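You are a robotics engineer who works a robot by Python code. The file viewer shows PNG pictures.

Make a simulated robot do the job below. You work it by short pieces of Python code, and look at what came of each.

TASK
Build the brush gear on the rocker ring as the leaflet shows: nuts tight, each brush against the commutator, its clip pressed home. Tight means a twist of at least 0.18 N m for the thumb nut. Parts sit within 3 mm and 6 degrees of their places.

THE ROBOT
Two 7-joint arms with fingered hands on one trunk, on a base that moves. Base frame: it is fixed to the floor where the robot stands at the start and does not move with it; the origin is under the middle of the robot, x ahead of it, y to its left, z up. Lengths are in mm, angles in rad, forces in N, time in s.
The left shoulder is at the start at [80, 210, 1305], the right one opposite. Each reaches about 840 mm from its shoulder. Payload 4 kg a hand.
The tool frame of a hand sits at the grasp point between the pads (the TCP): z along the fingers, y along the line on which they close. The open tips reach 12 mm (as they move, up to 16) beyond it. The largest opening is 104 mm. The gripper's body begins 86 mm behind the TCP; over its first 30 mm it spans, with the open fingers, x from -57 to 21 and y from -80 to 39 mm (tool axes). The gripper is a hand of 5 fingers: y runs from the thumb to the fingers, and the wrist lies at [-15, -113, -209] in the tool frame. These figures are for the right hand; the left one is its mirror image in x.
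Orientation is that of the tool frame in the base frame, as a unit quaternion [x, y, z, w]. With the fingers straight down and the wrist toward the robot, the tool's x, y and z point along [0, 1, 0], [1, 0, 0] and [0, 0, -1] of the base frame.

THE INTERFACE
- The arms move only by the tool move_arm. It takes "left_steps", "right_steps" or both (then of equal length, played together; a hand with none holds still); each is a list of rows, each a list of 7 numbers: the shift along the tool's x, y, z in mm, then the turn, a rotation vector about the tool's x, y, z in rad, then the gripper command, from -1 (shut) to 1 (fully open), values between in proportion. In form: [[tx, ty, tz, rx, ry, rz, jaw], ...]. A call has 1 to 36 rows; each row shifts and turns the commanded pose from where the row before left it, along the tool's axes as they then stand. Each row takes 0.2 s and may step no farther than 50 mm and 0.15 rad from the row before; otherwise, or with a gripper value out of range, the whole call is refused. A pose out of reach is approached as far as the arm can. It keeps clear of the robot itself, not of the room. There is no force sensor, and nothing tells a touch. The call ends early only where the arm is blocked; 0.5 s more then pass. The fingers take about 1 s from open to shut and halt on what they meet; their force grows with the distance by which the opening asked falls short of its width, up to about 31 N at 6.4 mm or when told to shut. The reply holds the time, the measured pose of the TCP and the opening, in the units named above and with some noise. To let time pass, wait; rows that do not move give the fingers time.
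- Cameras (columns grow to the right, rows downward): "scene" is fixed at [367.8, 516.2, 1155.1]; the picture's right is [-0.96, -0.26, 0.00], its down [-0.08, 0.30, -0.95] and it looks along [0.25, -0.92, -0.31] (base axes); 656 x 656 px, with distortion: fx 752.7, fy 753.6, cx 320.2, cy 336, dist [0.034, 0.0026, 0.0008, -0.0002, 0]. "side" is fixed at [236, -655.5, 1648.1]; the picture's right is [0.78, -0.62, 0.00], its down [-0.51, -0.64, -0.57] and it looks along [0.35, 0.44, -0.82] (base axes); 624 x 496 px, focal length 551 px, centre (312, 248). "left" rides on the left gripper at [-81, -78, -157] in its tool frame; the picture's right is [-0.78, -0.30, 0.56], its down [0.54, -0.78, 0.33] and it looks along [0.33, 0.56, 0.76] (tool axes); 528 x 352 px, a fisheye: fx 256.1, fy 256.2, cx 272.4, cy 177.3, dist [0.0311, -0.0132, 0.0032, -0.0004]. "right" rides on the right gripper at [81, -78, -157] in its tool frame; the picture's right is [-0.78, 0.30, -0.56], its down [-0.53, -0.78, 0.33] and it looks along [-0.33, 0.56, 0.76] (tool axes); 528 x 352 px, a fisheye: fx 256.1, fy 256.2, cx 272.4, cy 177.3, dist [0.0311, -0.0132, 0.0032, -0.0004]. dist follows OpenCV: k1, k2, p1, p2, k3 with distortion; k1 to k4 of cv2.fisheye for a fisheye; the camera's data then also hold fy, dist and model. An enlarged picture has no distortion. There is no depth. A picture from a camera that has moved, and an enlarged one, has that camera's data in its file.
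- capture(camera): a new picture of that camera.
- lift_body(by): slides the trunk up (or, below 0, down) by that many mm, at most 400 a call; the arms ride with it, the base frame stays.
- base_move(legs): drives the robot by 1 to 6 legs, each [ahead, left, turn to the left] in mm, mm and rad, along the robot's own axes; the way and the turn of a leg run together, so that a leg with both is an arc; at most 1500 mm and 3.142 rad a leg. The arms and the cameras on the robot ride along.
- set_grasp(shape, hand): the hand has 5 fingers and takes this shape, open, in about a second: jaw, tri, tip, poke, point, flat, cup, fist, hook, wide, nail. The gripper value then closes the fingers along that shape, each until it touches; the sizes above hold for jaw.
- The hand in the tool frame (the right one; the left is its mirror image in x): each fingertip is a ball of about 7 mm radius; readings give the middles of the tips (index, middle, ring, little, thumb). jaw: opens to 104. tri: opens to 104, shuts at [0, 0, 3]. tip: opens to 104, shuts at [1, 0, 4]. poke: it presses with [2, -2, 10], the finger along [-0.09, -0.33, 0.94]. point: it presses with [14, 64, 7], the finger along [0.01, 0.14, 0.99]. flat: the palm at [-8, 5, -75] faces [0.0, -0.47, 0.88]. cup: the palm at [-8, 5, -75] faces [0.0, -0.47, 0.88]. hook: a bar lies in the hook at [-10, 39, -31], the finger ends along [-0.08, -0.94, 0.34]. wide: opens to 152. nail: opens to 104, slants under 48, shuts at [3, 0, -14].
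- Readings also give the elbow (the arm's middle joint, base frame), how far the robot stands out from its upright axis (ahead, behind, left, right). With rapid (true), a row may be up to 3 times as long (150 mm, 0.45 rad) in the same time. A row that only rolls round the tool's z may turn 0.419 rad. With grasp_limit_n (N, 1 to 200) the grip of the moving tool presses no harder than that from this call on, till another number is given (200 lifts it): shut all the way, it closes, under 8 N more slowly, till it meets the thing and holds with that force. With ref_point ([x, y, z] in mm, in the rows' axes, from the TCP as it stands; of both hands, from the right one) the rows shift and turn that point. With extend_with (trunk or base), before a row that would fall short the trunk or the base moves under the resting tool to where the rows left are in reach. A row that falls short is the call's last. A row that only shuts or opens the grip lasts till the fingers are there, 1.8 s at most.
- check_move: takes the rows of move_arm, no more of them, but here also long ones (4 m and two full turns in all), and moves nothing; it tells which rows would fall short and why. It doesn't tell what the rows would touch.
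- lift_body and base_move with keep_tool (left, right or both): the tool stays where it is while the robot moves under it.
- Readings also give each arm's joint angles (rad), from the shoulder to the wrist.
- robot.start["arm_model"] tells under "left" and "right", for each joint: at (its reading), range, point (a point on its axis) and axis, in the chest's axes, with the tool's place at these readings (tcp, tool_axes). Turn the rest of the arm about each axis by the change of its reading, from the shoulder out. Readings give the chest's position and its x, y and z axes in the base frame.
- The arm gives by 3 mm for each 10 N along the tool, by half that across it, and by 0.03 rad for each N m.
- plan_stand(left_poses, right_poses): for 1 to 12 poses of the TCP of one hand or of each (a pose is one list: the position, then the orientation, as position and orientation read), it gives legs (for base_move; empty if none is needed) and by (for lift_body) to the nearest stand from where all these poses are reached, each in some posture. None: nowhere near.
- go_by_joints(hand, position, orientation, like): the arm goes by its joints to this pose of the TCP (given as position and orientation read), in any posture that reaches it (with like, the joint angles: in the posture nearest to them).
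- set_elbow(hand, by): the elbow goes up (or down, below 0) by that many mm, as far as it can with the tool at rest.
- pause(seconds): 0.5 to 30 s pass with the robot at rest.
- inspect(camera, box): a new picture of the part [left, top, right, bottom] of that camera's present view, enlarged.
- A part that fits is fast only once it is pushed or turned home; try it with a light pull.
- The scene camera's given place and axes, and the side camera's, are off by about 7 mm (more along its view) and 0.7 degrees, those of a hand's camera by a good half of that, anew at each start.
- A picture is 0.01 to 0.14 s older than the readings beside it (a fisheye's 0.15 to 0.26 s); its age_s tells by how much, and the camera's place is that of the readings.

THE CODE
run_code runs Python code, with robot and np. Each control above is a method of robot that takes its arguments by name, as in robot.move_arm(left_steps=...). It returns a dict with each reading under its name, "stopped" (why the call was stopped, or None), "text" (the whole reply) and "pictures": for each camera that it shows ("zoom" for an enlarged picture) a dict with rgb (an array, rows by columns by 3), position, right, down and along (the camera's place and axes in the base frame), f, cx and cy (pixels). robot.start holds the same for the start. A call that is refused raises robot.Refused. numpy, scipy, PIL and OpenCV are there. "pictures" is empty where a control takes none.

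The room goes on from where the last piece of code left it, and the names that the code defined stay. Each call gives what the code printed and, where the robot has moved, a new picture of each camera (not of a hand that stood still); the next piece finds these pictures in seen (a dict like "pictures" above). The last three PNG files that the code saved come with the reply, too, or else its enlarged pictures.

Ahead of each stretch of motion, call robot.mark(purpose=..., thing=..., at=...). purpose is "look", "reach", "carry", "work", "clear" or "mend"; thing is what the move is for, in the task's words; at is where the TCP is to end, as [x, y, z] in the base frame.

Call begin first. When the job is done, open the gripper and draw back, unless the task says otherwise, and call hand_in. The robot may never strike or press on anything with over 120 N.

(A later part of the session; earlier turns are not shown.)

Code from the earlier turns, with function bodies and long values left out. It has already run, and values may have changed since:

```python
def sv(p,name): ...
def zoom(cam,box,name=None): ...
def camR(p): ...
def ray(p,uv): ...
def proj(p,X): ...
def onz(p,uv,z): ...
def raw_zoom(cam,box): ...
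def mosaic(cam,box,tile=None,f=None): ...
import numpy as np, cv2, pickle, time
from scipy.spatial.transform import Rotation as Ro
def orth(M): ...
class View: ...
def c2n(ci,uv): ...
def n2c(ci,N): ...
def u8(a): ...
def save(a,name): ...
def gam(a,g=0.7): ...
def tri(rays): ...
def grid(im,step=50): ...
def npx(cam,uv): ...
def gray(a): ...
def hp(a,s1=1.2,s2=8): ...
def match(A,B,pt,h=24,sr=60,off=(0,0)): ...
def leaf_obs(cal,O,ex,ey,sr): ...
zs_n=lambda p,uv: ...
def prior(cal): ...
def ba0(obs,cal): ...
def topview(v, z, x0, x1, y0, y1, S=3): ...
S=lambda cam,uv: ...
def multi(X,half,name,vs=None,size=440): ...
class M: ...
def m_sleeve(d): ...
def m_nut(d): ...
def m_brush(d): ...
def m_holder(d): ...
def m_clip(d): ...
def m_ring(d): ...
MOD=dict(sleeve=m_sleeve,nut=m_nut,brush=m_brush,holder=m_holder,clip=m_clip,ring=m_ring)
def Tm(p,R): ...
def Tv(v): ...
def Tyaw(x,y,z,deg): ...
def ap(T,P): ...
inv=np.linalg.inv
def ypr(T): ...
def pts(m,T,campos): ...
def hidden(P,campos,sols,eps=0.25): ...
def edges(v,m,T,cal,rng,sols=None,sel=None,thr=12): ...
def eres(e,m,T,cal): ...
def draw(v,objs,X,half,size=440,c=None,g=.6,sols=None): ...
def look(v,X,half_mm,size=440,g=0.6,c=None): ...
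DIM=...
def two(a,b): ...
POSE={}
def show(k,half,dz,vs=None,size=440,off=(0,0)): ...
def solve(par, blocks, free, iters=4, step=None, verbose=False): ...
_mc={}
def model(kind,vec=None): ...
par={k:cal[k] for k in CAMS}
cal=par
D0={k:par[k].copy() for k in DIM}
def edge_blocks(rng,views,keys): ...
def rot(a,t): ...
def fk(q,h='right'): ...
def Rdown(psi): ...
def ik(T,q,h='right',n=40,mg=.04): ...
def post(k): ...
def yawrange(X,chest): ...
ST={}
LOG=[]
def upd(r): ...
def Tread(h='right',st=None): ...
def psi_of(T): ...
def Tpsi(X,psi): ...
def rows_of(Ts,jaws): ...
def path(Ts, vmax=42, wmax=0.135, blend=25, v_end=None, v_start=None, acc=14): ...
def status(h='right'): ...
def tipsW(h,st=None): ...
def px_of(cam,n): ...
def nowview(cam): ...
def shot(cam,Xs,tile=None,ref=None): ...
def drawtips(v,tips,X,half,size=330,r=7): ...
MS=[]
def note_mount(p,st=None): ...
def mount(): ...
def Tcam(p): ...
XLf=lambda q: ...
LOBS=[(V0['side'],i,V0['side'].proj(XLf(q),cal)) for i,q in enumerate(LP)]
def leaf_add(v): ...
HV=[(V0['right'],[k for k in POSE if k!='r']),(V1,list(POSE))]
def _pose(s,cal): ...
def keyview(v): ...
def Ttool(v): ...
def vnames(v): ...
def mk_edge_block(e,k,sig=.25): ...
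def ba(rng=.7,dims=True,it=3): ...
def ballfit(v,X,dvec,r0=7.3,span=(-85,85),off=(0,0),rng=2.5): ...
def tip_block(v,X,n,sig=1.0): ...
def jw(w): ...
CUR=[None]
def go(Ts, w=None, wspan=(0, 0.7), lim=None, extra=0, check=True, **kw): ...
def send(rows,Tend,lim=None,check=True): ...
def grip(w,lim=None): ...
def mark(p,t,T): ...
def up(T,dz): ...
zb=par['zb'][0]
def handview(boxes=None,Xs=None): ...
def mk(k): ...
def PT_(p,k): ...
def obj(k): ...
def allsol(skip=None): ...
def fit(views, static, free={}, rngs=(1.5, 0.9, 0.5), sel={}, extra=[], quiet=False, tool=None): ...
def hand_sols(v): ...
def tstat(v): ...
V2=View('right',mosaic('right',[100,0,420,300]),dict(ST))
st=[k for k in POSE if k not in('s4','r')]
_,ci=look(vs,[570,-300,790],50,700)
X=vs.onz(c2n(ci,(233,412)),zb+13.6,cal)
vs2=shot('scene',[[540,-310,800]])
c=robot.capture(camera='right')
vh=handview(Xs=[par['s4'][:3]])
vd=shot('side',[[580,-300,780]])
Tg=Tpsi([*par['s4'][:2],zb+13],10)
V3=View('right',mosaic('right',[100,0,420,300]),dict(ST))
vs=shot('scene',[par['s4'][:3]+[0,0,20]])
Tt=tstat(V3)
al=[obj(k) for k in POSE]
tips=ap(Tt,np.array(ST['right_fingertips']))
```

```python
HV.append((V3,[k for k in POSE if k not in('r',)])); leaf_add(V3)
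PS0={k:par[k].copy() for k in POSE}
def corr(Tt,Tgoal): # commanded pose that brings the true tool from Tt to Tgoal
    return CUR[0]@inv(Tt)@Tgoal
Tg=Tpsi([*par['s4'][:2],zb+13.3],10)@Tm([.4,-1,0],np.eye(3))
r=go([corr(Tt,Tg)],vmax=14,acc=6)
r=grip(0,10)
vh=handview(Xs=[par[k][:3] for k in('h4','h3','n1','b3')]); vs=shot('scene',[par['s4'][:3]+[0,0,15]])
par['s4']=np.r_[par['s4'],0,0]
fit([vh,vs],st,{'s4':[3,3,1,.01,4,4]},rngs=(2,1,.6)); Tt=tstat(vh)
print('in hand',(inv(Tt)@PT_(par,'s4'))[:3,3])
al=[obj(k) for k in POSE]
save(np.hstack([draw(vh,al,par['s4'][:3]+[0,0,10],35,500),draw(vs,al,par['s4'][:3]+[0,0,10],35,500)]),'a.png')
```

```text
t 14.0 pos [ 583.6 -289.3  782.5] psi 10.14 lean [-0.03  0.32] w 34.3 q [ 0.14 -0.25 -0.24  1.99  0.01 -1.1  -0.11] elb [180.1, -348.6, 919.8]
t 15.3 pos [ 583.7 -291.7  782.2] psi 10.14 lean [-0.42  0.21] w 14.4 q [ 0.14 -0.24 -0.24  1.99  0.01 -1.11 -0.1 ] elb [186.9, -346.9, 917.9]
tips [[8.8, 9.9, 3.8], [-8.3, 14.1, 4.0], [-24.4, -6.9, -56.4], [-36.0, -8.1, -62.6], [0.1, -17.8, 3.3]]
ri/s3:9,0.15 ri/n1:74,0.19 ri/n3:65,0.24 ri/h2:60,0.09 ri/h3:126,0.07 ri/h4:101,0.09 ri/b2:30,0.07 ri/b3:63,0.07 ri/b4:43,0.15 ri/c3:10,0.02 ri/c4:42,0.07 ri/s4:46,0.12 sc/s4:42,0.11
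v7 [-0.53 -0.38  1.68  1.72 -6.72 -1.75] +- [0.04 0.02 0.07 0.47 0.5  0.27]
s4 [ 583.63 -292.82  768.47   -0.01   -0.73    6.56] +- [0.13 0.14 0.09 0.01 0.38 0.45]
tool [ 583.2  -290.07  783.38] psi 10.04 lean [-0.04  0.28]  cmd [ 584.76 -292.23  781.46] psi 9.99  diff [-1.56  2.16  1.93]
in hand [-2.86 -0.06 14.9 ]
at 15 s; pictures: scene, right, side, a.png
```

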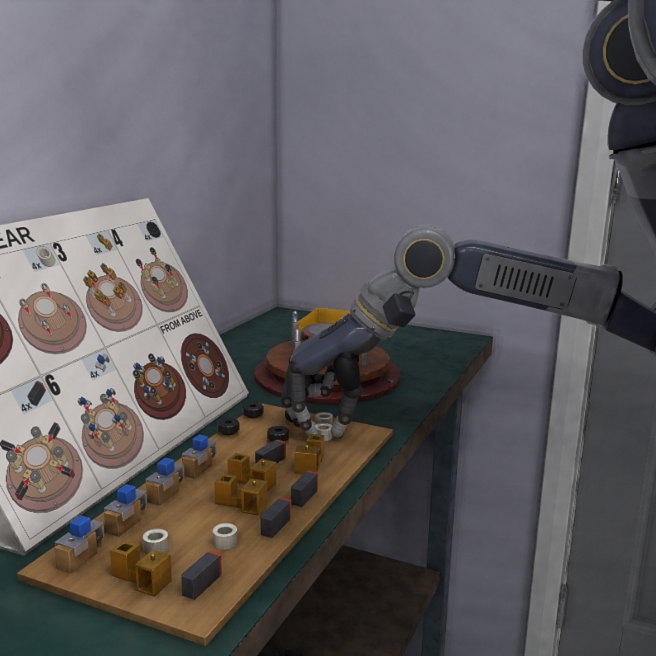

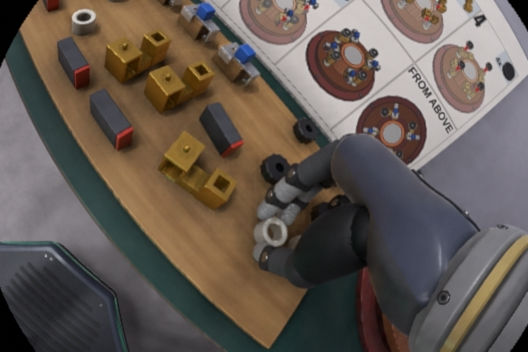

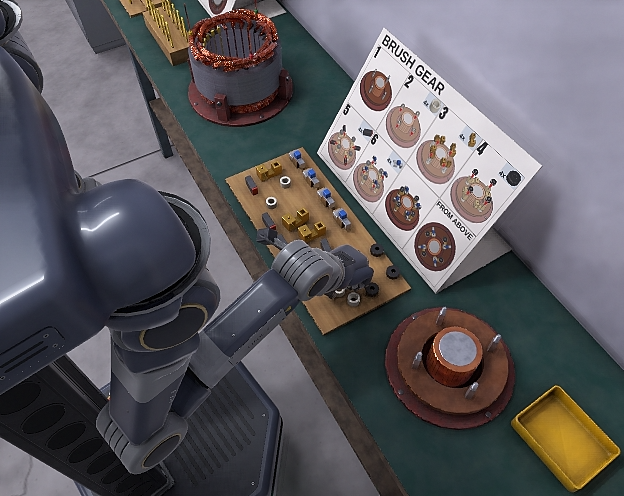

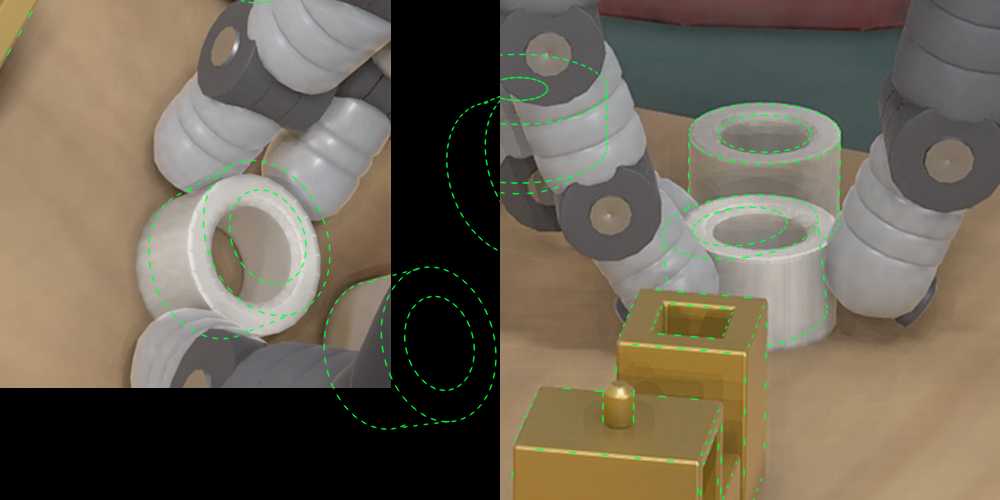

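```python
lib10='''
from scipy.ndimage import map_coordinates
def coarse(views,k,rx=4,rz=1,yaws=(0,),step=.5,sel=None):
    m,T0_=obj(k); hv=[v for v in views if v.cam=='right']; hs=hand_sols(hv[0]) if hv else []
    g=np.arange(-rx,rx+1e-6,step); gz=np.arange(-rz,rz+1e-6,step) if rz>0 else np.array([0.])
    D=np.stack(np.meshgrid(g,g,gz,indexing='ij'),-1).reshape(-1,3); best=(-1,None,None); pre=[]
    for v in views:
        cen=ap(T0_,m.P.mean(0)); half=np.linalg.norm(m.P-m.P.mean(0),axis=1).max()*1.35+rx*1.8; size=int(half*2*5)
        im,ci=look(v,cen,half,size); ok=cv2.erode(v.valid.astype(np.uint8),np.ones((9,9))); im=cv2.GaussianBlur(im,(0,0),1.3)
        pre.append((v,ci,cv2.Sobel(im,cv2.CV_32F,1,0)*ok[...,None],cv2.Sobel(im,cv2.CV_32F,0,1)*ok[...,None]))
    for dy in yaws:
        q=par[k].copy(); q[3]+=dy; T=PT_({k:q},k); sc=np.zeros(len(D))
        for v,ci,Gx,Gy in pre:
            cp=v.pose(par)[0]; P,Tn=pts(m,T,cp); ok=~hidden(P,cp,[(T,m.sol)]+allsol(k)+hs)
            if sel is not None: ok&=sel
            if ok.sum()<5: continue
            P=P[ok];Tn=Tn[ok]; t=v.proj(P+Tn*.1,par)-v.proj(P,par); t/=np.linalg.norm(t,axis=1)[:,None]
            U=n2c(ci,v.proj(P[None]+D[:,None],par)).astype(np.float32)
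            ax=cv2.remap(Gx,U[...,0],U[...,1],cv2.INTER_LINEAR);ay=cv2.remap(Gy,U[...,0],U[...,1],cv2.INTER_LINEAR)
            gn=np.linalg.norm(-ax*t[:,1,None]+ay*t[:,0,None],axis=2); gt=np.linalg.norm(ax*t[:,0,None]+ay*t[:,1,None],axis=2)
            sc+=(np.sqrt(np.clip(gn-1.5*gt,0,120))).sum(1)/ok.sum()**.5
        j=sc.argmax()
        if sc[j]>best[0]: best=(sc[j],D[j],dy)
    par[k][:3]+=best[1]; par[k][3]+=best[2]; print('coarse',k,best[1],best[2])
'''
open('lib.py','a').write(lib10); exec(lib10)
VS=np.array([.7,.7,.7,3,3,3])
par['s4'][:]=[585,-291.7,768.5,0,0,0]
coarse([vh,vs],'s4',5,1)
fit([vh,vs],st,{'s4':[3,3,1,.01,4,4]},rngs=(1,.6)); Tt=tstat(vh)
print('in hand',(inv(Tt)@PT_(par,'s4'))[:3,3])
al=[obj(k) for k in POSE]; tips=ap(Tt,np.array(ST['right_fingertips']))
save(np.vstack([np.hstack([draw(vh,al,par['s4'][:3]+[0,0,10],35,450),draw(vs,al,par['s4'][:3]+[0,0,10],35,450)]),np.hstack([drawtips(vh,tips,Tt[:3,3],35,450),drawtips(vs,tips,Tt[:3,3],35,450)])]),'a.png')
```

```text
coarse s4 [-3.5  0.   0.5] 0
ri/s3:10,0.08 ri/n1:81,0.19 ri/n3:64,0.23 ri/h2:60,0.09 ri/h3:126,0.06 ri/h4:101,0.09 ri/b2:30,0.06 ri/b3:63,0.06 ri/b4:43,0.15 ri/c3:10,0.01 ri/c4:42,0.07 ri/s4:71,0.05 sc/s4:57,0.17
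v7 [-0.56 -0.37  1.82  0.49 -7.82 -1.97] +- [0.04 0.02 0.07 0.46 0.49 0.27]
s4 [ 581.61 -291.9   769.      0.     -0.05   -0.16] +- [0.09 0.09 0.07 0.01 0.26 0.37]
tool [ 583.17 -290.06  783.52] psi 10.03 lean [0.03 0.21]  cmd [ 584.76 -292.23  781.46] psi 9.99  diff [-1.59  2.17  2.06]
in hand [-1.58 -1.87 14.51]
at 15 s; pictures: a.png
```

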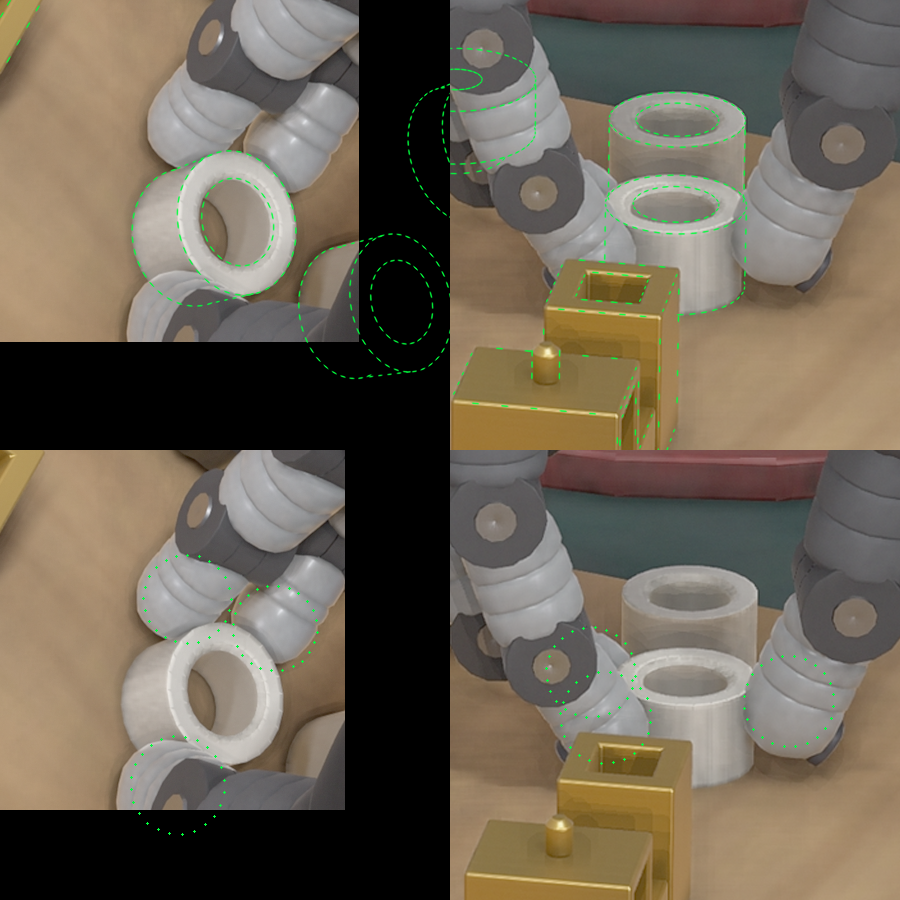

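```python
vfull=View('right',mosaic('right',[60,0,420,330]),dict(ST)); keyview(vfull); par[vfull.key][:]=par[vh.key]
def leaf_blocks(v):
    n0=len(LOBS); leaf_add(v); new=LOBS[n0:]; del LOBS[n0:]
    return [(lambda p,v=v,i=i,n=n:(v.proj(p['L%d'%i],p)-n)*np.linalg.norm(p['L%d'%i]-v.p0)/.08,vnames(v),3.0) for v,i,n in new]
lb=leaf_blocks(vfull); print(len(lb))
fit([vfull,vs],st,{'s4':[3,3,1,.01,4,4]},rngs=(1,.6),extra=lb); Tt=tstat(vfull); print(np.median([np.linalg.norm(b[0](par))*.08 for b in lb]))
print('in hand',(inv(Tt)@PT_(par,'s4'))[:3,3])
for m_ in MS: print(m_[:3,3],Ro.from_matrix(m_[:3,:3]@MS[0][:3,:3].T).as_rotvec()*1e3)
def Tfk(st):
    C=Tm(st['chest position'],orth(np.array(st['chest axes']).T)); return C@fk(st['right_joint angles'])[0]
for s_ in LOG:
    F=Tfk(s_);Tr=Tread('right',s_); print(s_['t'],Tr[:3,3],np.degrees(Tr[:2,2]),'fk-read',F[:3,3]-Tr[:3,3],Ro.from_matrix(F[:3,:3]@Tr[:3,:3].T).as_rotvec()*1e3,s_['chest position'],s_['left_position'])
```

```text
16
ri/s1:88,0.14 ri/s2:90,0.14 ri/s3:15,0.08 ri/n1:81,0.20 ri/n3:64,0.22 ri/n4:34,0.15 ri/h1:6,0.03 ri/h2:126,0.06 ri/h3:126,0.05 ri/h4:124,0.10 ri/b2:63,0.10 ri/b3:63,0.05 ri/b4:63,0.10 ri/c1:17,0.05 ri/c2:61,0.09 ri/c3:102,0.05 ri/c4:109,0.05 ri/s4:71,0.06 sc/s4:57,0.17
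v8 [-0.54 -0.42  1.64  1.93 -8.07 -1.71] +- [0.02 0.02 0.04 0.14 0.2  0.11]
s4 [ 581.54 -291.96  768.97    0.      0.03   -0.06] +- [0.09 0.08 0.07 0.01 0.26 0.38]
tool [ 583.19 -290.11  783.34] psi 10.04 lean [0.04 0.29]  cmd [ 584.76 -292.23  781.46] psi 9.99  diff [-1.57  2.12  1.89]
0.049158885723387453
in hand [-1.61 -1.97 14.37]
[  82.1  -77.1 -156. ] [0. 0. 0.]
[  82.98  -78.72 -158.31] [-1.02 -0.51 -1.  ]
[  81.  -78. -157.] [0. 0. 0.]
[  81.  -78. -157.] [0. 0. 0.]
[  81.  -78. -157.] [0. 0. 0.]
[  80.61  -78.04 -156.67] [-0.84 -0.83 -5.61]
[  80.96  -77.93 -157.78] [ 0.73 -2.27 -2.59]
[  83.72  -77.54 -156.48] [-0.14 -1.1  -1.33]
0.0 [ 317.8 -287.9 1059.8] [0. 0.] fk-read [-1.78  2.    0.56] [-1.12 -1.19 -1.26] [2.8, -0.5, 1304.8] [541.2, 5.6, 1125.2]
4.2 [ 317.  -286.5 1060.5] [-0.08 -0.08] fk-read [-1.93  0.43  0.41] [ 0.39 -2.15 -2.53] [0.5, -0.3, 1304.7] [200.2, 330.0, 729.7]
6.5 [ 514.9 -432.9 1059.5] [-0.08 -0.08] fk-read [-3.   -0.39  1.2 ] [ 0.69 -1.53 -1.39] [197.5, -147.9, 1305.3] [397.9, 184.0, 729.5]
8.3 [ 514.2 -434.7  960.4] [0. 0.] fk-read [-2.7   2.23  1.79] [-1.01 -1.45 -0.14] [196.9, -146.8, 1205.8] [395.9, 183.4, 630.8]
9.2 [ 514.3 -434.6  960.1] [-0.08 -0.08] fk-read [-2.58  2.33  1.48] [ 0.37 -1.38 -0.25] [197.1, -146.7, 1205.8] [396.8, 183.3, 630.4]
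11.2 [ 537.6 -310.9  807.1] [-0.05 -0.25] fk-read [-1.71  0.09  1.42] [-1.08 -2.43  2.69] [196.8, -146.4, 1205.8] [396.6, 183.5, 630.3]
12.9 [ 584.4 -291.4  805.1] [ 0.26 -0.22] fk-read [-1.79  0.53  1.22] [ 0.19 -1.55 -0.42] [197.0, -146.4, 1205.8] [396.7, 183.5, 630.2]
14.0 [ 583.6 -289.3  782.5] [-0.03  0.32] fk-read [-2.08  0.22  0.92] [-0.96 -1.85  0.22] [196.9, -146.4, 1205.8] [396.6, 183.5, 630.2]
15.3 [ 583.7 -291.7  782.2] [-0.42  0.21] fk-read [-1.57  1.39  0.83] [-1.17 -0.68 -1.48] [196.9, -146.4, 1205.8] [396.6, 183.5, 630.2]
at 15 s; pictures: 214_zoom.png, 215_zoom.png, 216_zoom.png
```

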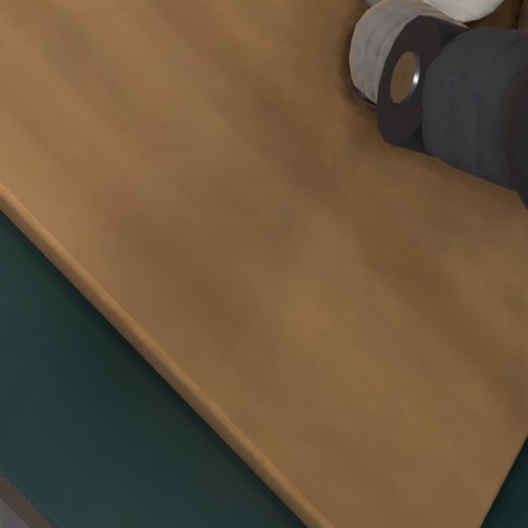

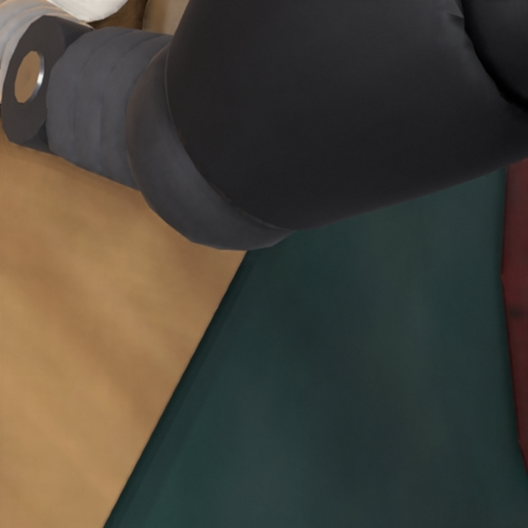

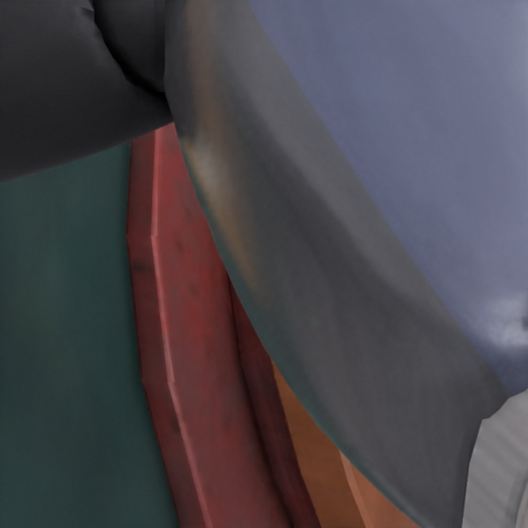

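```python
def post(k): return ap(Tyaw(*par['r']),Ro.from_rotvec([0,0,k*np.pi/2]).apply([DIM['ring']['px'],DIM['ring']['py'],0]))
def blank(): pass
def steady(t=.5):
    upd(robot.pause(seconds=t)); status()
def inhand(Tt,k): return inv(Tt)@PT_(par,k)
def setpose(k,T):
    e=ypr(T); R1=Ro.from_rotvec([0,0,np.radians(e[0])]).as_matrix(); rv=np.degrees(Ro.from_matrix(R1.T@T[:3,:3]).as_rotvec())
    par[k]=np.array([*T[:3,3],e[0]+rv[2],rv[0],rv[1]])
IH=inhand(Tt,'s4'); IH[2,3]=13.6
ZR=par['r'][2]; ZTIP=ZR+DIM['ring']['ht']
Th=Tpsi(post(0)+[0,0,ZTIP-ZR+5],15)@Tm(-IH[:3,3],np.eye(3)); print(Th[:3,3])
mark('carry','insulating sleeve',up(Th,-59))
r=go([up(CUR[0],60),Tpsi([(CUR[0][0,3]+Th[0,3])/2,(CUR[0][1,3]+Th[1,3])/2,895],12),up(Th,22),Th],blend=40)
steady()
RB=[[150,100,238,188],[150,180,238,268],[212,166,300,254],[230,230,318,318],[290,120,378,208],[220,90,308,178]]
def ringview(k=None):
    R_=Tyaw(*par['r']); Xs=[post(i)+[0,0,25] for i in range(4)]+[ap(R_,[85*np.cos(a),85*np.sin(a),0]) for a in np.arange(6)*np.pi/3]+[ap(R_,[0,0,39])]
    return handview(Xs=Xs+[par[j][:3] for j in POSE if j[0]=='n' and j!=k and np.linalg.norm(par[j][:2]-par['r'][:2])>150])
vh=ringview(); vs=shot('scene',[post(0)+[0,0,50]])
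st=[k for k in POSE if k!='s4']
fit([vh],st,{},rngs=(2.5,1.2,.6)); Tt=tstat(vh)
setpose('s4',Tt@IH); coarse([vh,vs],'s4',3,2)
fit([vh,vs],st,{'s4':[3,3,2,.01,4,4]},rngs=(1,.6)); print('post',post(0),'in hand',inhand(Ttool(vh),'s4')[:3,3])
al=[obj(k) for k in POSE]
save(np.hstack([draw(vh,al,post(0)+[0,0,45],55,600),draw(vs,al,post(0)+[0,0,50],45,600)]),'a.png')
```

```text
[ 669.37 -457.36  866.39]
t 18.3 pos [ 668.2 -455.2  865.3] psi 14.95 lean [0.14 0.18] w 13.9 q [ 0.44  0.28  0.04  1.79  0.41 -1.57 -0.63] elb [335.1, -384.3, 912.5]
t 18.8 pos [ 668.1 -455.1  865.3] psi 14.95 lean [0.07 0.09] w 13.9 q [ 0.44  0.28  0.04  1.79  0.41 -1.57 -0.63] elb [335.1, -384.3, 912.5]
ri/s3:82,0.06 ri/n1:104,0.18 ri/n2:106,0.18 ri/n3:108,0.19 ri/n4:107,0.19 ri/h3:8,0.03 ri/h4:6,0.02 ri/b4:63,0.13 ri/c4:20,0.04 ri/r:232,0.08
v9 [ 0.54  1.43  0.47  1.03  2.62 -1.33] +- [0.04 0.04 0.04 0.27 0.59 0.15]
tool [ 667.13 -454.82  865.13] psi 14.94 lean [-0.05  0.13]  cmd [ 669.37 -457.36  866.39] psi 15.00  diff [-2.24  2.54 -1.26]
coarse s4 [0.5 0.5 0. ] 0
ri/s3:82,0.05 ri/n1:105,0.20 ri/n2:107,0.19 ri/n3:108,0.19 ri/n4:107,0.19 ri/h3:8,0.03 ri/h4:6,0.03 ri/b4:63,0.15 ri/c4:20,0.04 ri/r:220,0.08 ri/s4:70,0.15 sc/s4:59,0.14
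v9 [ 0.52  1.46  0.5   0.87  2.2  -1.31] +- [0.04 0.04 0.04 0.27 0.57 0.15]
s4 [ 666.32 -456.62  851.31    4.9     0.95    0.56] +- [0.1  0.08 0.05 0.01 0.26 0.37]
post [ 667.88 -459.42  792.22] in hand [-1.6  -1.22 13.84]
at 19 s; pictures: scene, right, side, a.png
```

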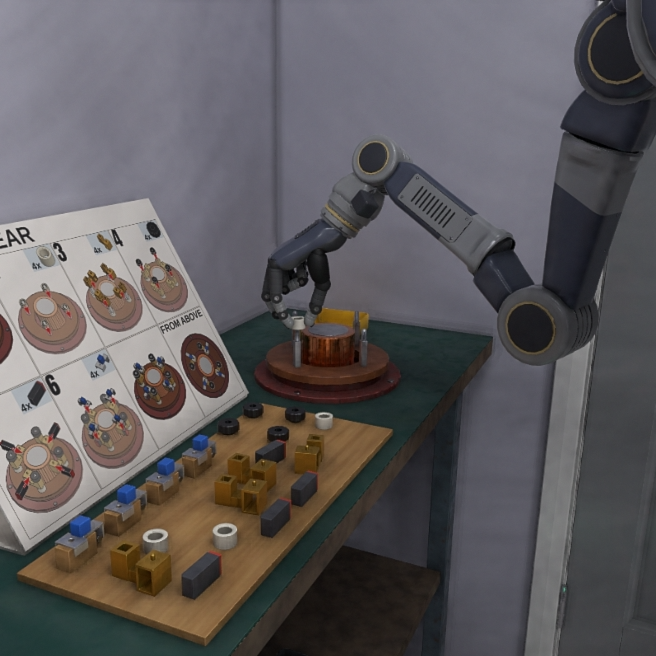

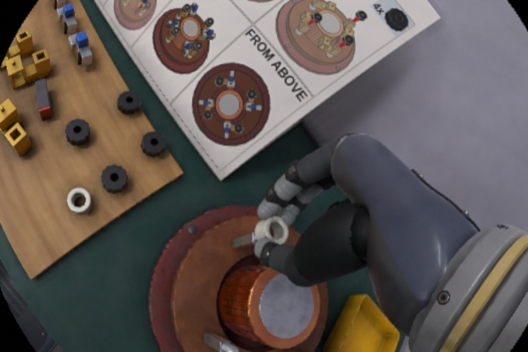

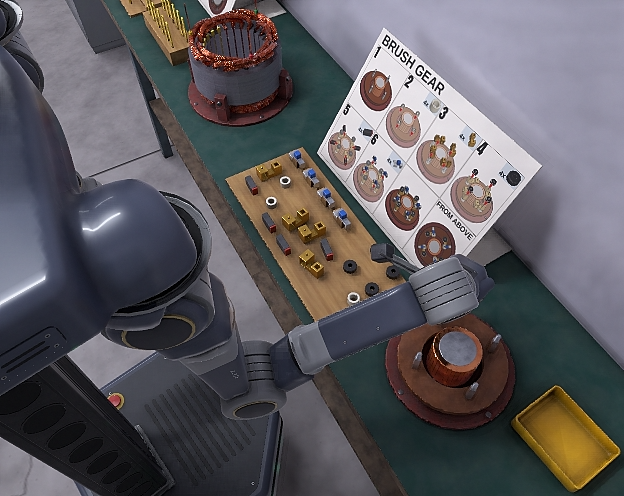

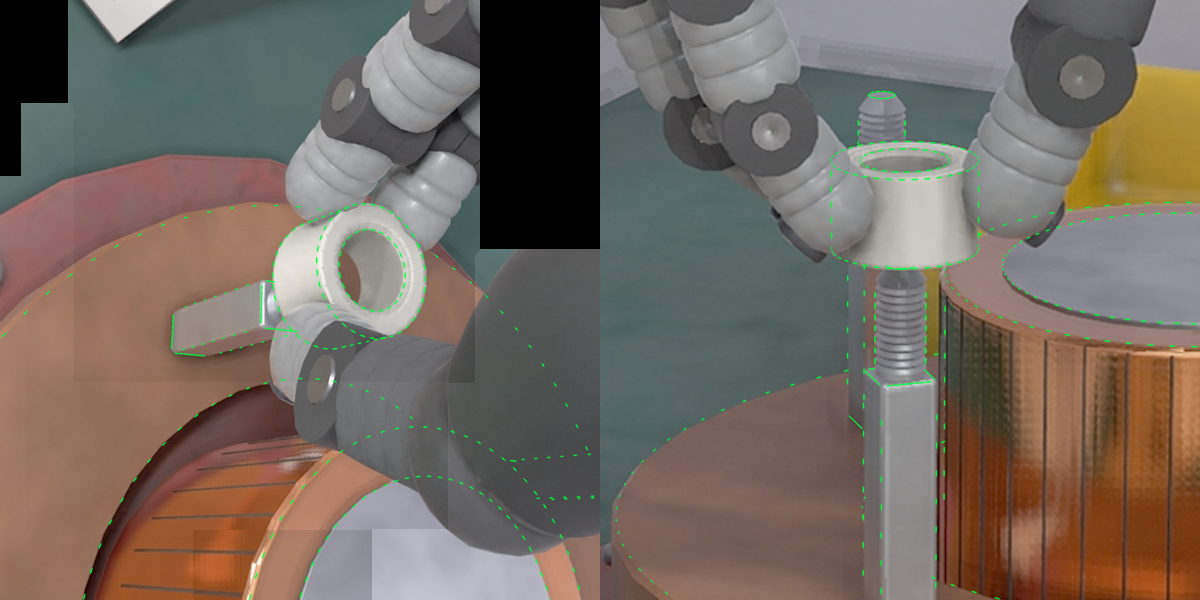

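```python
STAT=[]
def note_stat(v):
    T=Ttool(v); STAT.append((CUR[0].copy(),T.copy(),Tread(),dict(ST)))
note_stat(vh)
def move_part(k,Tt,Tgoal): # commanded tool pose that brings part k to Tgoal
    return corr(Tt,Tgoal@inv(PT_(par,k))@Tt)
Tt=Ttool(vh); IH=inhand(Tt,'s4')
def tool_for(X,psi,IH): return Tpsi(X,psi)@Tm(-IH[:3,3],np.eye(3))
T1=corr(Tt,tool_for(post(0)+[0,0,ZTIP-ZR+1],11,IH)); T2=corr(Tt,tool_for(post(0)+[0,0,38+4],4,IH))
r=go([T1,T2],vmax=10,wmax=.06,acc=5,blend=3,extra=1)
def measure(k,IH,X,sig=[3,3,2,.01,4,4],yaws=(0,),side=False,rx=2.5,half=40,vsX=None):
    global vh,vs,views,Tt
    vh=ringview(k); vs=shot('scene',[X] if vsX is None else vsX); views=[vh,vs]+([shot('side',[X])] if side else [])
    st=[j for j in POSE if j!=k]
    fit([vh],st,{},rngs=(2.5,1.2,.6),quiet=True); Tt=Ttool(vh)
    setpose(k,Tt@IH); coarse(views,k,rx,1.5,yaws)
    fit(views,st,{k:sig},rngs=(1,.6)); Tt=tstat(vh); note_stat(vh); IH2=inhand(Tt,k); print('in hand',IH2[:3,3])
    al=[obj(j) for j in POSE]
    save(np.hstack([draw(v,al,X,half,560 if not side else 450) for v in views]),'a.png'); return IH2
IH=measure('s4',IH,post(0)+[0,0,45]); print('off',par['s4'][:3]-post(0))
```

```text
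t 20.2 pos [ 670.5 -460.5  849. ] psi 4.46 lean [-0.16 -0.17] w 14.2 q [ 0.4   0.23  0.03  1.8   0.29 -1.45 -0.45] elb [318.5, -376.5, 906.1]
coarse s4 [ 0.5 -1.  -1.5] 0
ri/s3:87,0.05 ri/n1:105,0.20 ri/n2:107,0.19 ri/n3:107,0.17 ri/n4:106,0.19 ri/b4:45,0.12 ri/r:242,0.09 ri/s4:63,0.14 sc/s4:59,0.15
v10 [-0.39 -0.18  0.84  2.14  2.57  6.45] +- [0.03 0.04 0.04 0.32 0.62 0.15]
s4 [ 668.86 -462.24  835.12   -5.31    0.1     0.69] +- [0.1  0.09 0.05 0.01 0.29 0.42]
tool [ 669.43 -459.57  850.35] psi 4.74 lean [-0.29 -0.11]  cmd [ 671.27 -460.35  849.3 ] psi 4.05  diff [-1.84  0.78  1.06]
in hand [-2.59 -0.71 15.24]
off [ 0.98 -2.82 42.91]
at 20 s; pictures: scene, right, side, a.png
```

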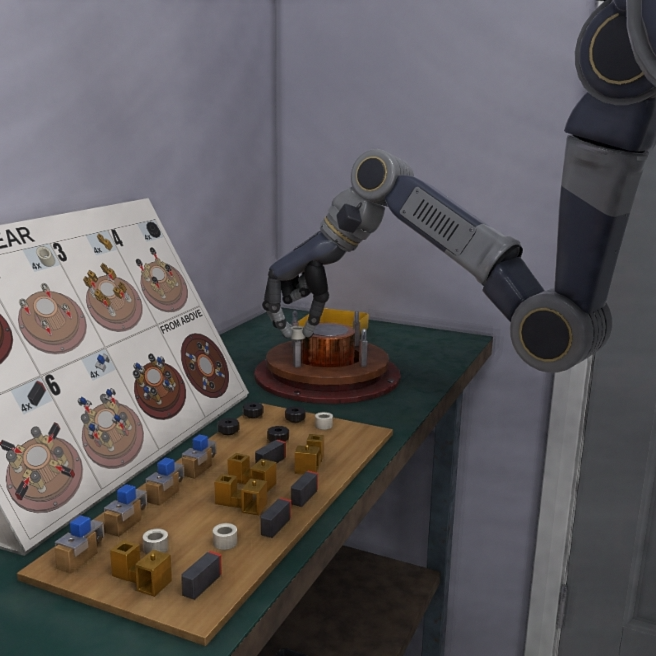

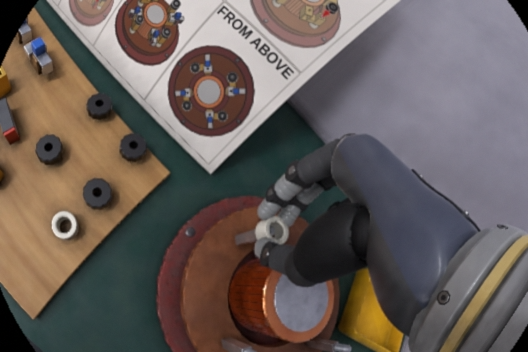

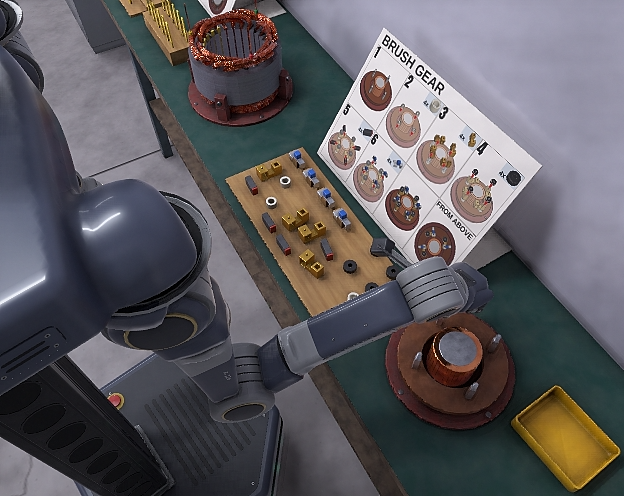

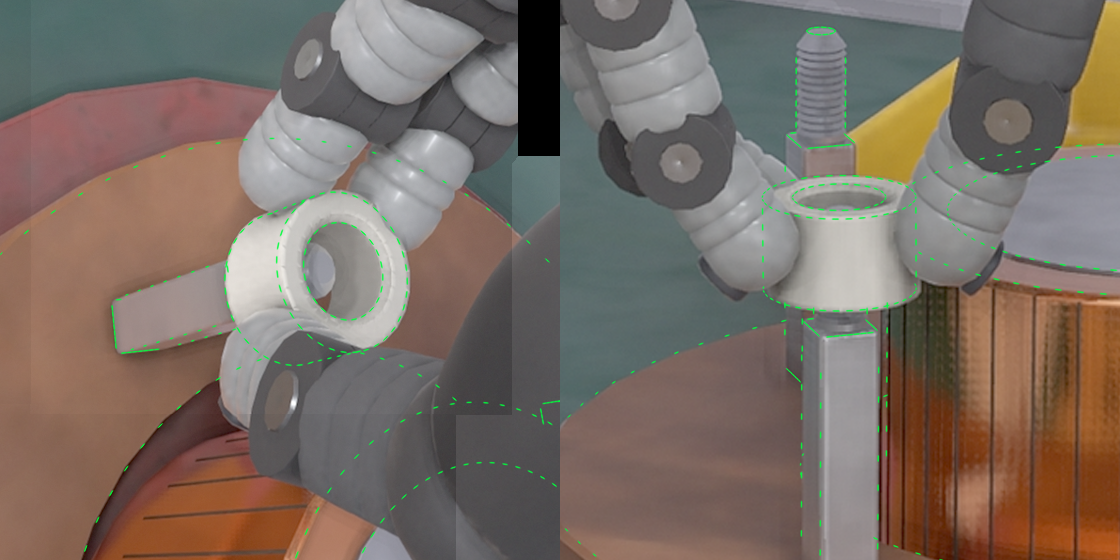

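```python
STAT.pop()
steady()
IH=measure('s4',IH,post(0)+[0,0,45]); print('off',par['s4'][:3]-post(0))
```

```text
t 20.7 pos [ 670.5 -460.6  849.1] psi 4.46 lean [-0.16 -0.17] w 14.2 q [ 0.4   0.23  0.03  1.8   0.29 -1.45 -0.45] elb [320.5, -373.6, 910.2]
coarse s4 [-1.   1.   1.5] 0
ri/s3:86,0.05 ri/n1:106,0.21 ri/n2:106,0.16 ri/n3:107,0.19 ri/n4:106,0.20 ri/b4:41,0.14 ri/r:236,0.09 ri/s4:70,0.18 sc/s4:64,0.11
v11 [-0.65 -0.54 -0.44  1.05  2.12 -2.05] +- [0.03 0.04 0.04 0.31 0.61 0.15]
s4 [ 667.97 -462.05  835.24   -5.77    0.05    0.91] +- [0.09 0.08 0.05 0.01 0.26 0.34]
tool [ 669.24 -460.1   849.08] psi 4.28 lean [-0.24 -0.17]  cmd [ 671.27 -460.35  849.3 ] psi 4.05  diff [-2.03  0.25 -0.22]
in hand [-1.81 -1.35 13.85]
off [ 0.09 -2.63 43.02]
at 21 s; pictures: scene, side, a.png
```

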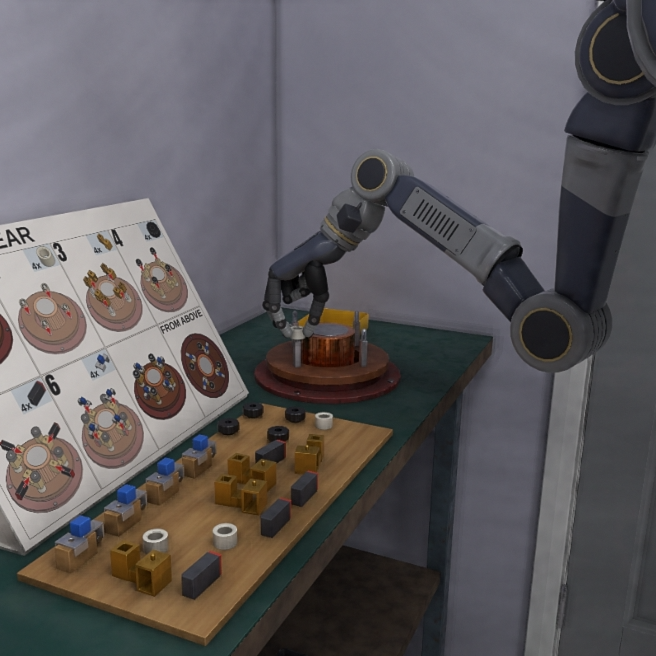

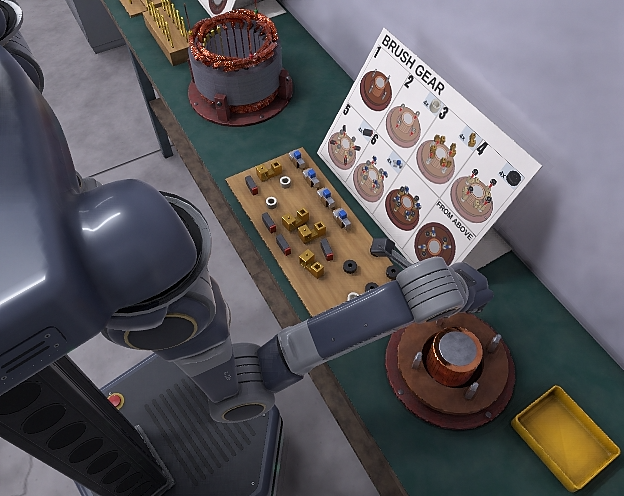

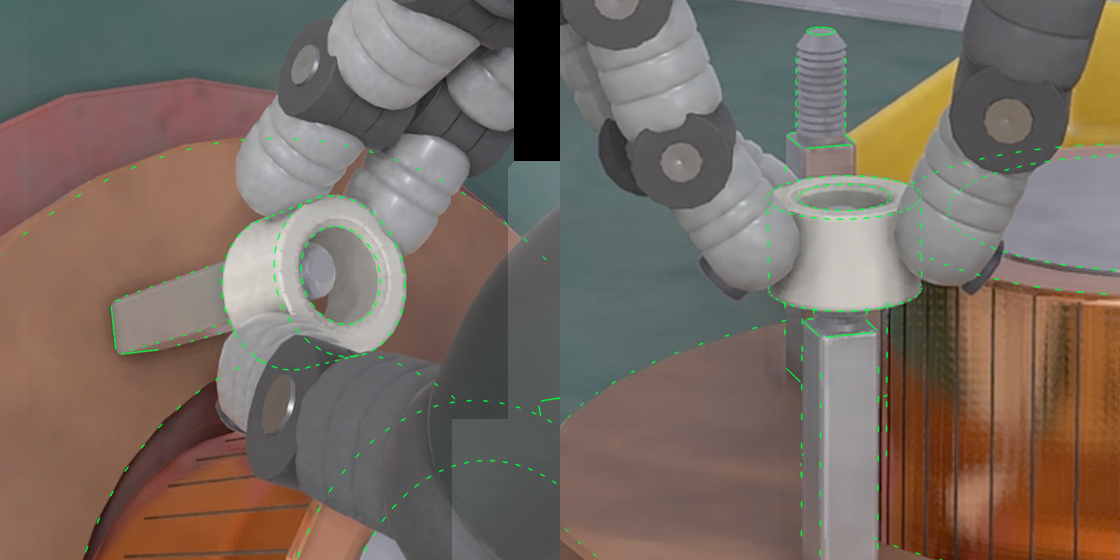

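```python
def m_nut(d):
    m=M(); m.cur='rim'; m.cyl((0,0),d['R'],(d['hb'],d['h']-.7),48,top=False,bottom=False); m.circ((0,0,d['hb']+.3),d['R']-.2,24); m.circ((0,0,d['h']-.4),d['R']-.4,24)
    m.sol=[('c',np.zeros(2),d['R']-.5,(d['hb'],d['h']))]
    m.cur='hole'; m.circ((0,0,d['h']),d['ri'],40); m.cur='boss'; m.cyl((0,0),d['rb'],(0,d['hb']),16,top=False,ns=0); return m.done()
MOD['nut']=m_nut; _mc.clear(); par['nut'][1]=13.8; D0['nut'][1]=13.8
GONE={'s4'}
HV=[(v,[k for k in ks if k not in GONE]) for v,ks in HV]
HV.append((vh,[k for k in POSE if k not in GONE]))
src=open('lib.py').read(); i0=src.rindex('def ba('); i1=src.index('XFREE=[]',i0); bsrc=src[i0:i1]
bsrc=bsrc.replace("    B=[]\n","    B=[]; POSE_=[k for k in POSE if k not in GONE]\n",1).replace("list(POSE)","POSE_").replace("for k in POSE if","for k in POSE_ if").replace("POSE_=[k for k in POSE_ if","POSE_=[k for k in POSE if").replace("Tyaw(*par[k])","PT_(par,k)")
exec(bsrc); open('lib.py','a').write(bsrc)
ba(.7,it=3); ba(.5,it=3)
for k in('nut','ring','sleeve'): print(k,{a:round(b,2) for a,b in DIM[k].items()})
fit([vh,vs],[j for j in POSE if j!='s4'],{'s4':[3,3,2,.01,4,4]},rngs=(1,.6)); Tt=tstat(vh); print('off',par['s4'][:3]-post(0))
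al=[obj(j) for j in POSE]; X=post(0)+[0,0,45]
save(np.hstack([draw(v,al,X,25,640) for v in views]),'a.png')
```

```text
scene [ 4.17 -4.01  6.29] [ 0.62 -0.24 -0.87] +- [1.07 0.54 1.19]
side [ -0.66  -0.68 -13.68] [-0.32 -0.24  0.3 ] +- [0.81 0.53 1.18]
left [ 0.22 -3.5   2.45] [ 0.2  -0.13  0.08] +- [1.   0.96 0.85]
right [-2.71 -2.1   0.89] [ 0.27 -0.19  0.03] +- [0.71 0.62 0.55]
ring [ 638.96 -519.62  792.22   35.84] [0.59 0.79 0.59 0.1 ] zb [768.41]
scene   edge 0.097 leaf 0.051
side   edge 0.087 leaf 0.059
left v1 [ 0.19 -0.09 -0.    0.94 -1.01 -0.59] edge 0.092 leaf 0.059
right v2 [-0.01 -0.2   0.87 -1.49 -1.04  2.07] edge 0.098 leaf 0.062
right v3 [ 0.41  0.08 -0.69  0.42 -0.25  0.69] edge 0.099 leaf 0.056
right v6 [-0.07  0.81  0.02  1.96 -0.31 -0.91] edge 0.074 leaf 0.035
right v11 [-0.37 -0.56 -0.28  0.38  1.09 -0.72] edge 0.087 leaf 0.000
scene [ 4.13 -3.99  6.27] [ 0.62 -0.24 -0.87] +- [1.07 0.54 1.19]
side [ -0.63  -0.68 -13.68] [-0.32 -0.24  0.3 ] +- [0.81 0.53 1.18]
left [ 0.21 -3.49  2.47] [ 0.2  -0.13  0.08] +- [1.   0.96 0.85]
right [-2.71 -2.09  0.89] [ 0.27 -0.19  0.03] +- [0.71 0.62 0.55]
ring [ 638.95 -519.62  792.2    35.84] [0.59 0.79 0.59 0.1 ] zb [768.4]
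scene   edge 0.091 leaf 0.051
side   edge 0.085 leaf 0.059
left v1 [ 0.19 -0.09 -0.    0.93 -1.   -0.59] edge 0.089 leaf 0.059
right v2 [-0.02 -0.21  0.86 -1.5  -1.09  2.09] edge 0.094 leaf 0.062
right v3 [ 0.41  0.09 -0.67  0.39 -0.24  0.7 ] edge 0.095 leaf 0.057
right v6 [-0.07  0.81  0.03  2.   -0.31 -0.88] edge 0.064 leaf 0.031
right v11 [-0.37 -0.56 -0.27  0.39  1.15 -0.76] edge 0.084 leaf 0.000
nut {'R': 13.17, 'h': 13.73, 'hb': 3.48, 'ri': 4.23, 'rb': 8.23}
ring {'px': 58.86, 'py': 31.88, 'q': 8.72, 'hs': 38.18, 'ht': 55.58, 'rt': 3.82, 'r0': 2.15, 'Rc': 38.71, 'hc': 39.68, 'hg': 0.86, 'Rg': 29.79, 'Ro': 90.54, 'Ri': 51.67}
sleeve {'R': 10.95, 'h': 13.66, 'ri': 6.68}
ri/s3:86,0.05 ri/n1:84,0.10 ri/n2:86,0.10 ri/n3:85,0.10 ri/n4:87,0.10 ri/b4:42,0.11 ri/r:234,0.07 ri/s4:71,0.17 sc/s4:64,0.09
v11 [-0.37 -0.55 -0.28  0.35  1.17 -0.76] +- [0.03 0.04 0.04 0.31 0.59 0.15]
s4 [ 668.17 -461.93  835.19   -5.77    0.2     0.85] +- [0.09 0.08 0.05 0.01 0.25 0.33]
tool [ 669.52 -460.11  849.24] psi 4.35 lean [-0.18 -0.21]  cmd [ 671.27 -460.35  849.3 ] psi 4.05  diff [-1.75  0.23 -0.06]
off [ 0.17 -2.62 42.99]
at 21 s; pictures: a.png
```

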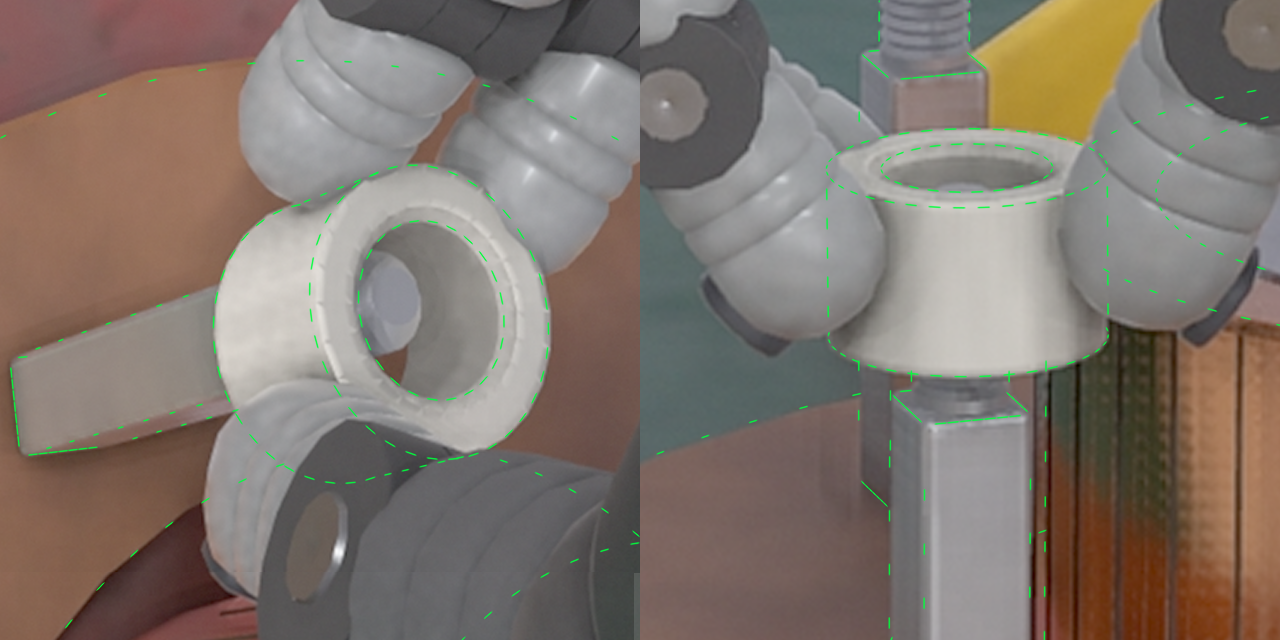

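```python
note_stat(vh); IH=inhand(Tt,'s4')
def sh(T,d): T=T.copy(); T[:3,3]+=d; return T
def rd(): 
    T=Tread(); print('   read-cmd',T[:3,3]-CUR[0][:3,3],np.degrees(Ro.from_matrix(T[:3,:3]@CUR[0][:3,:3].T).as_rotvec()))
rd()
r=go([sh(CUR[0],[-.15,2.3,-3])],vmax=3,acc=3); rd()
steady(); rd()
IH=measure('s4',IH,post(0)+[0,0,45]); print('off',par['s4'][:3]-post(0))
```

```text
read-cmd [-0.77 -0.25 -0.2 ] [-0.05  0.19  0.4 ]
t 21.5 pos [ 668.9 -457.   846.3] psi 4.46 lean [-0.16 -0.17] w 14.6 q [ 0.39  0.22  0.02  1.8   0.28 -1.44 -0.45] elb [318.6, -375.8, 909.3]
   read-cmd [-2.22  1.05  0.  ] [-0.05  0.19  0.4 ]
t 22.0 pos [ 668.7 -457.   846.2] psi 4.46 lean [-0.16 -0.17] w 14.6 q [ 0.39  0.22  0.03  1.8   0.28 -1.44 -0.45] elb [318.6, -375.8, 909.3]
   read-cmd [-2.42  1.05 -0.1 ] [-0.05  0.19  0.4 ]
coarse s4 [-0.5  0.   0.5] 0
ri/s3:86,0.05 ri/n1:84,0.08 ri/n2:86,0.10 ri/n3:86,0.10 ri/n4:87,0.10 ri/b4:39,0.10 ri/r:242,0.10 ri/s4:69,0.13 sc/s4:65,0.12
v12 [-0.47  0.67 -0.61  1.75  1.    0.02] +- [0.03 0.03 0.03 0.3  0.58 0.14]
s4 [ 668.19 -458.8   832.93   -5.75   -0.61   -0.4 ] +- [0.09 0.08 0.05 0.01 0.25 0.33]
tool [ 669.68 -456.81  846.59] psi 4.37 lean [-0.19 -0.19]  cmd [ 671.12 -458.05  846.3 ] psi 4.05  diff [-1.43  1.24  0.29]
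in hand [-1.82 -1.59 13.67]
off [ 0.18  0.51 40.72]
at 22 s; pictures: scene, right, side, a.png
```

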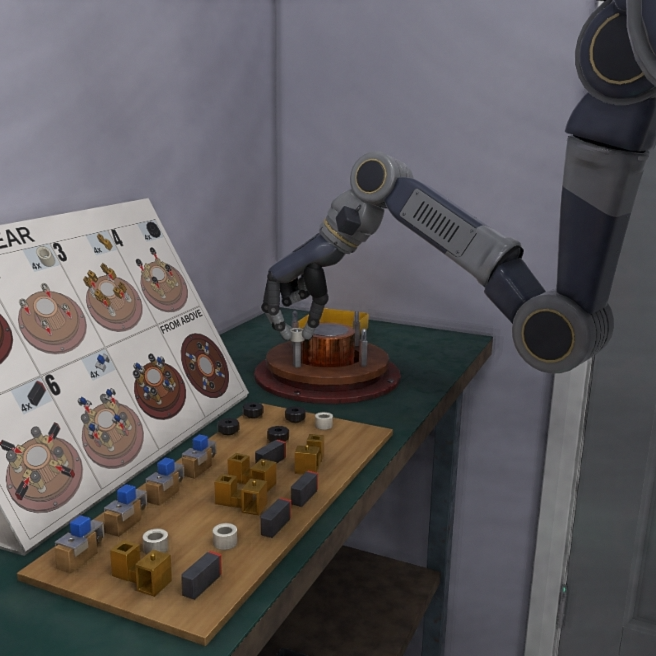

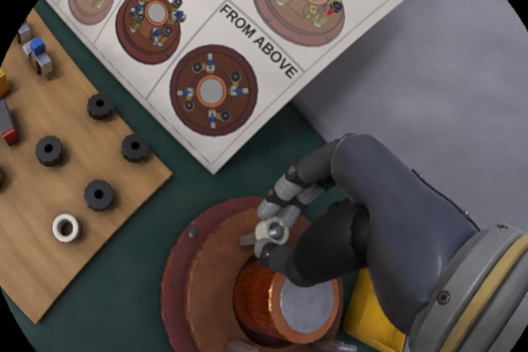

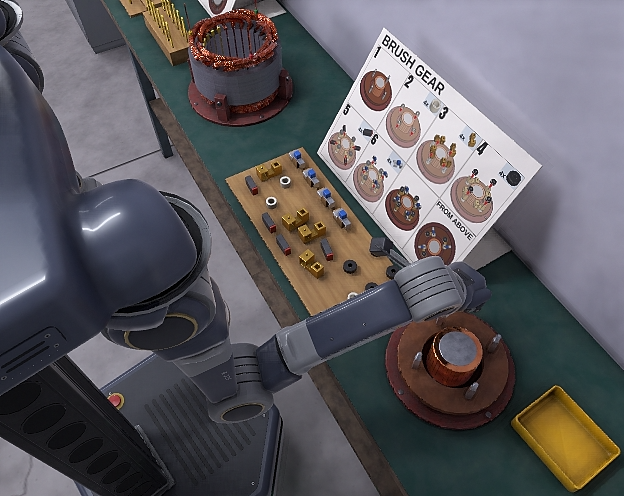

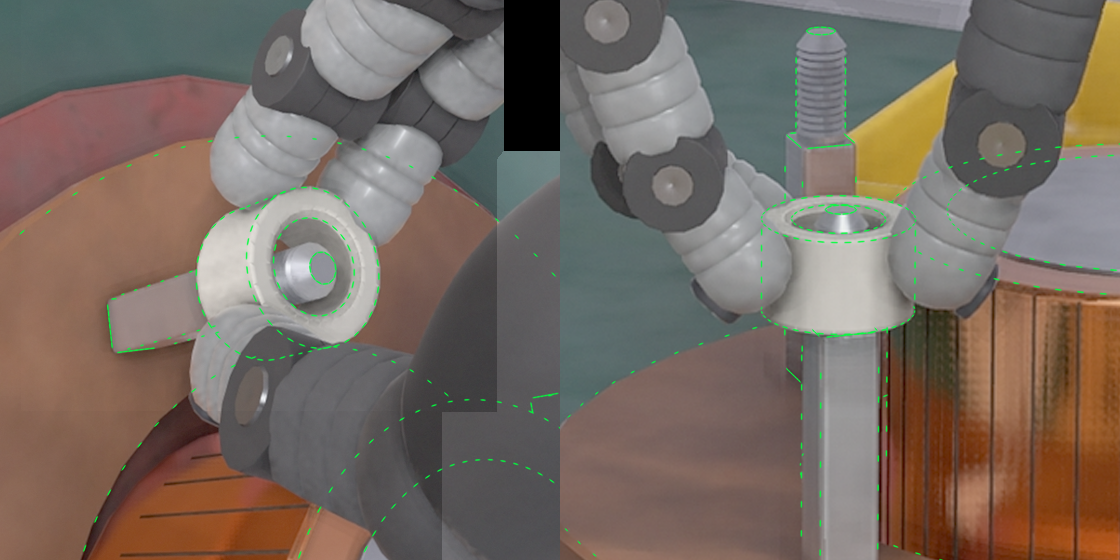

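```python
T1=sh(CUR[0],[-.15,-.4,-1]); T2=sh(CUR[0],[-.15,-.4,-40.3])
r=go([T1,T2],vmax=8,acc=1.5,blend=0,v_start=1,v_end=2); rd()
vs=shot('scene',[post(0)+[0,0,20]]); par['s4'][:]=[*post(0),0,0,0]
save(draw(vs,[obj(j) for j in POSE],post(0)+[0,0,20],45,600),'a.png')
```

```text
t 24.3 pos [ 670.8 -457.8  805.5] psi 4.46 lean [-0.16 -0.17] w 14.7 q [ 0.39  0.16  0.03  1.72  0.29 -1.3  -0.49] elb [305.1, -368.1, 907.7]
   read-cmd [-0.17  0.65 -0.5 ] [-0.05  0.19  0.4 ]
at 24 s; pictures: scene, right, side, a.png
```

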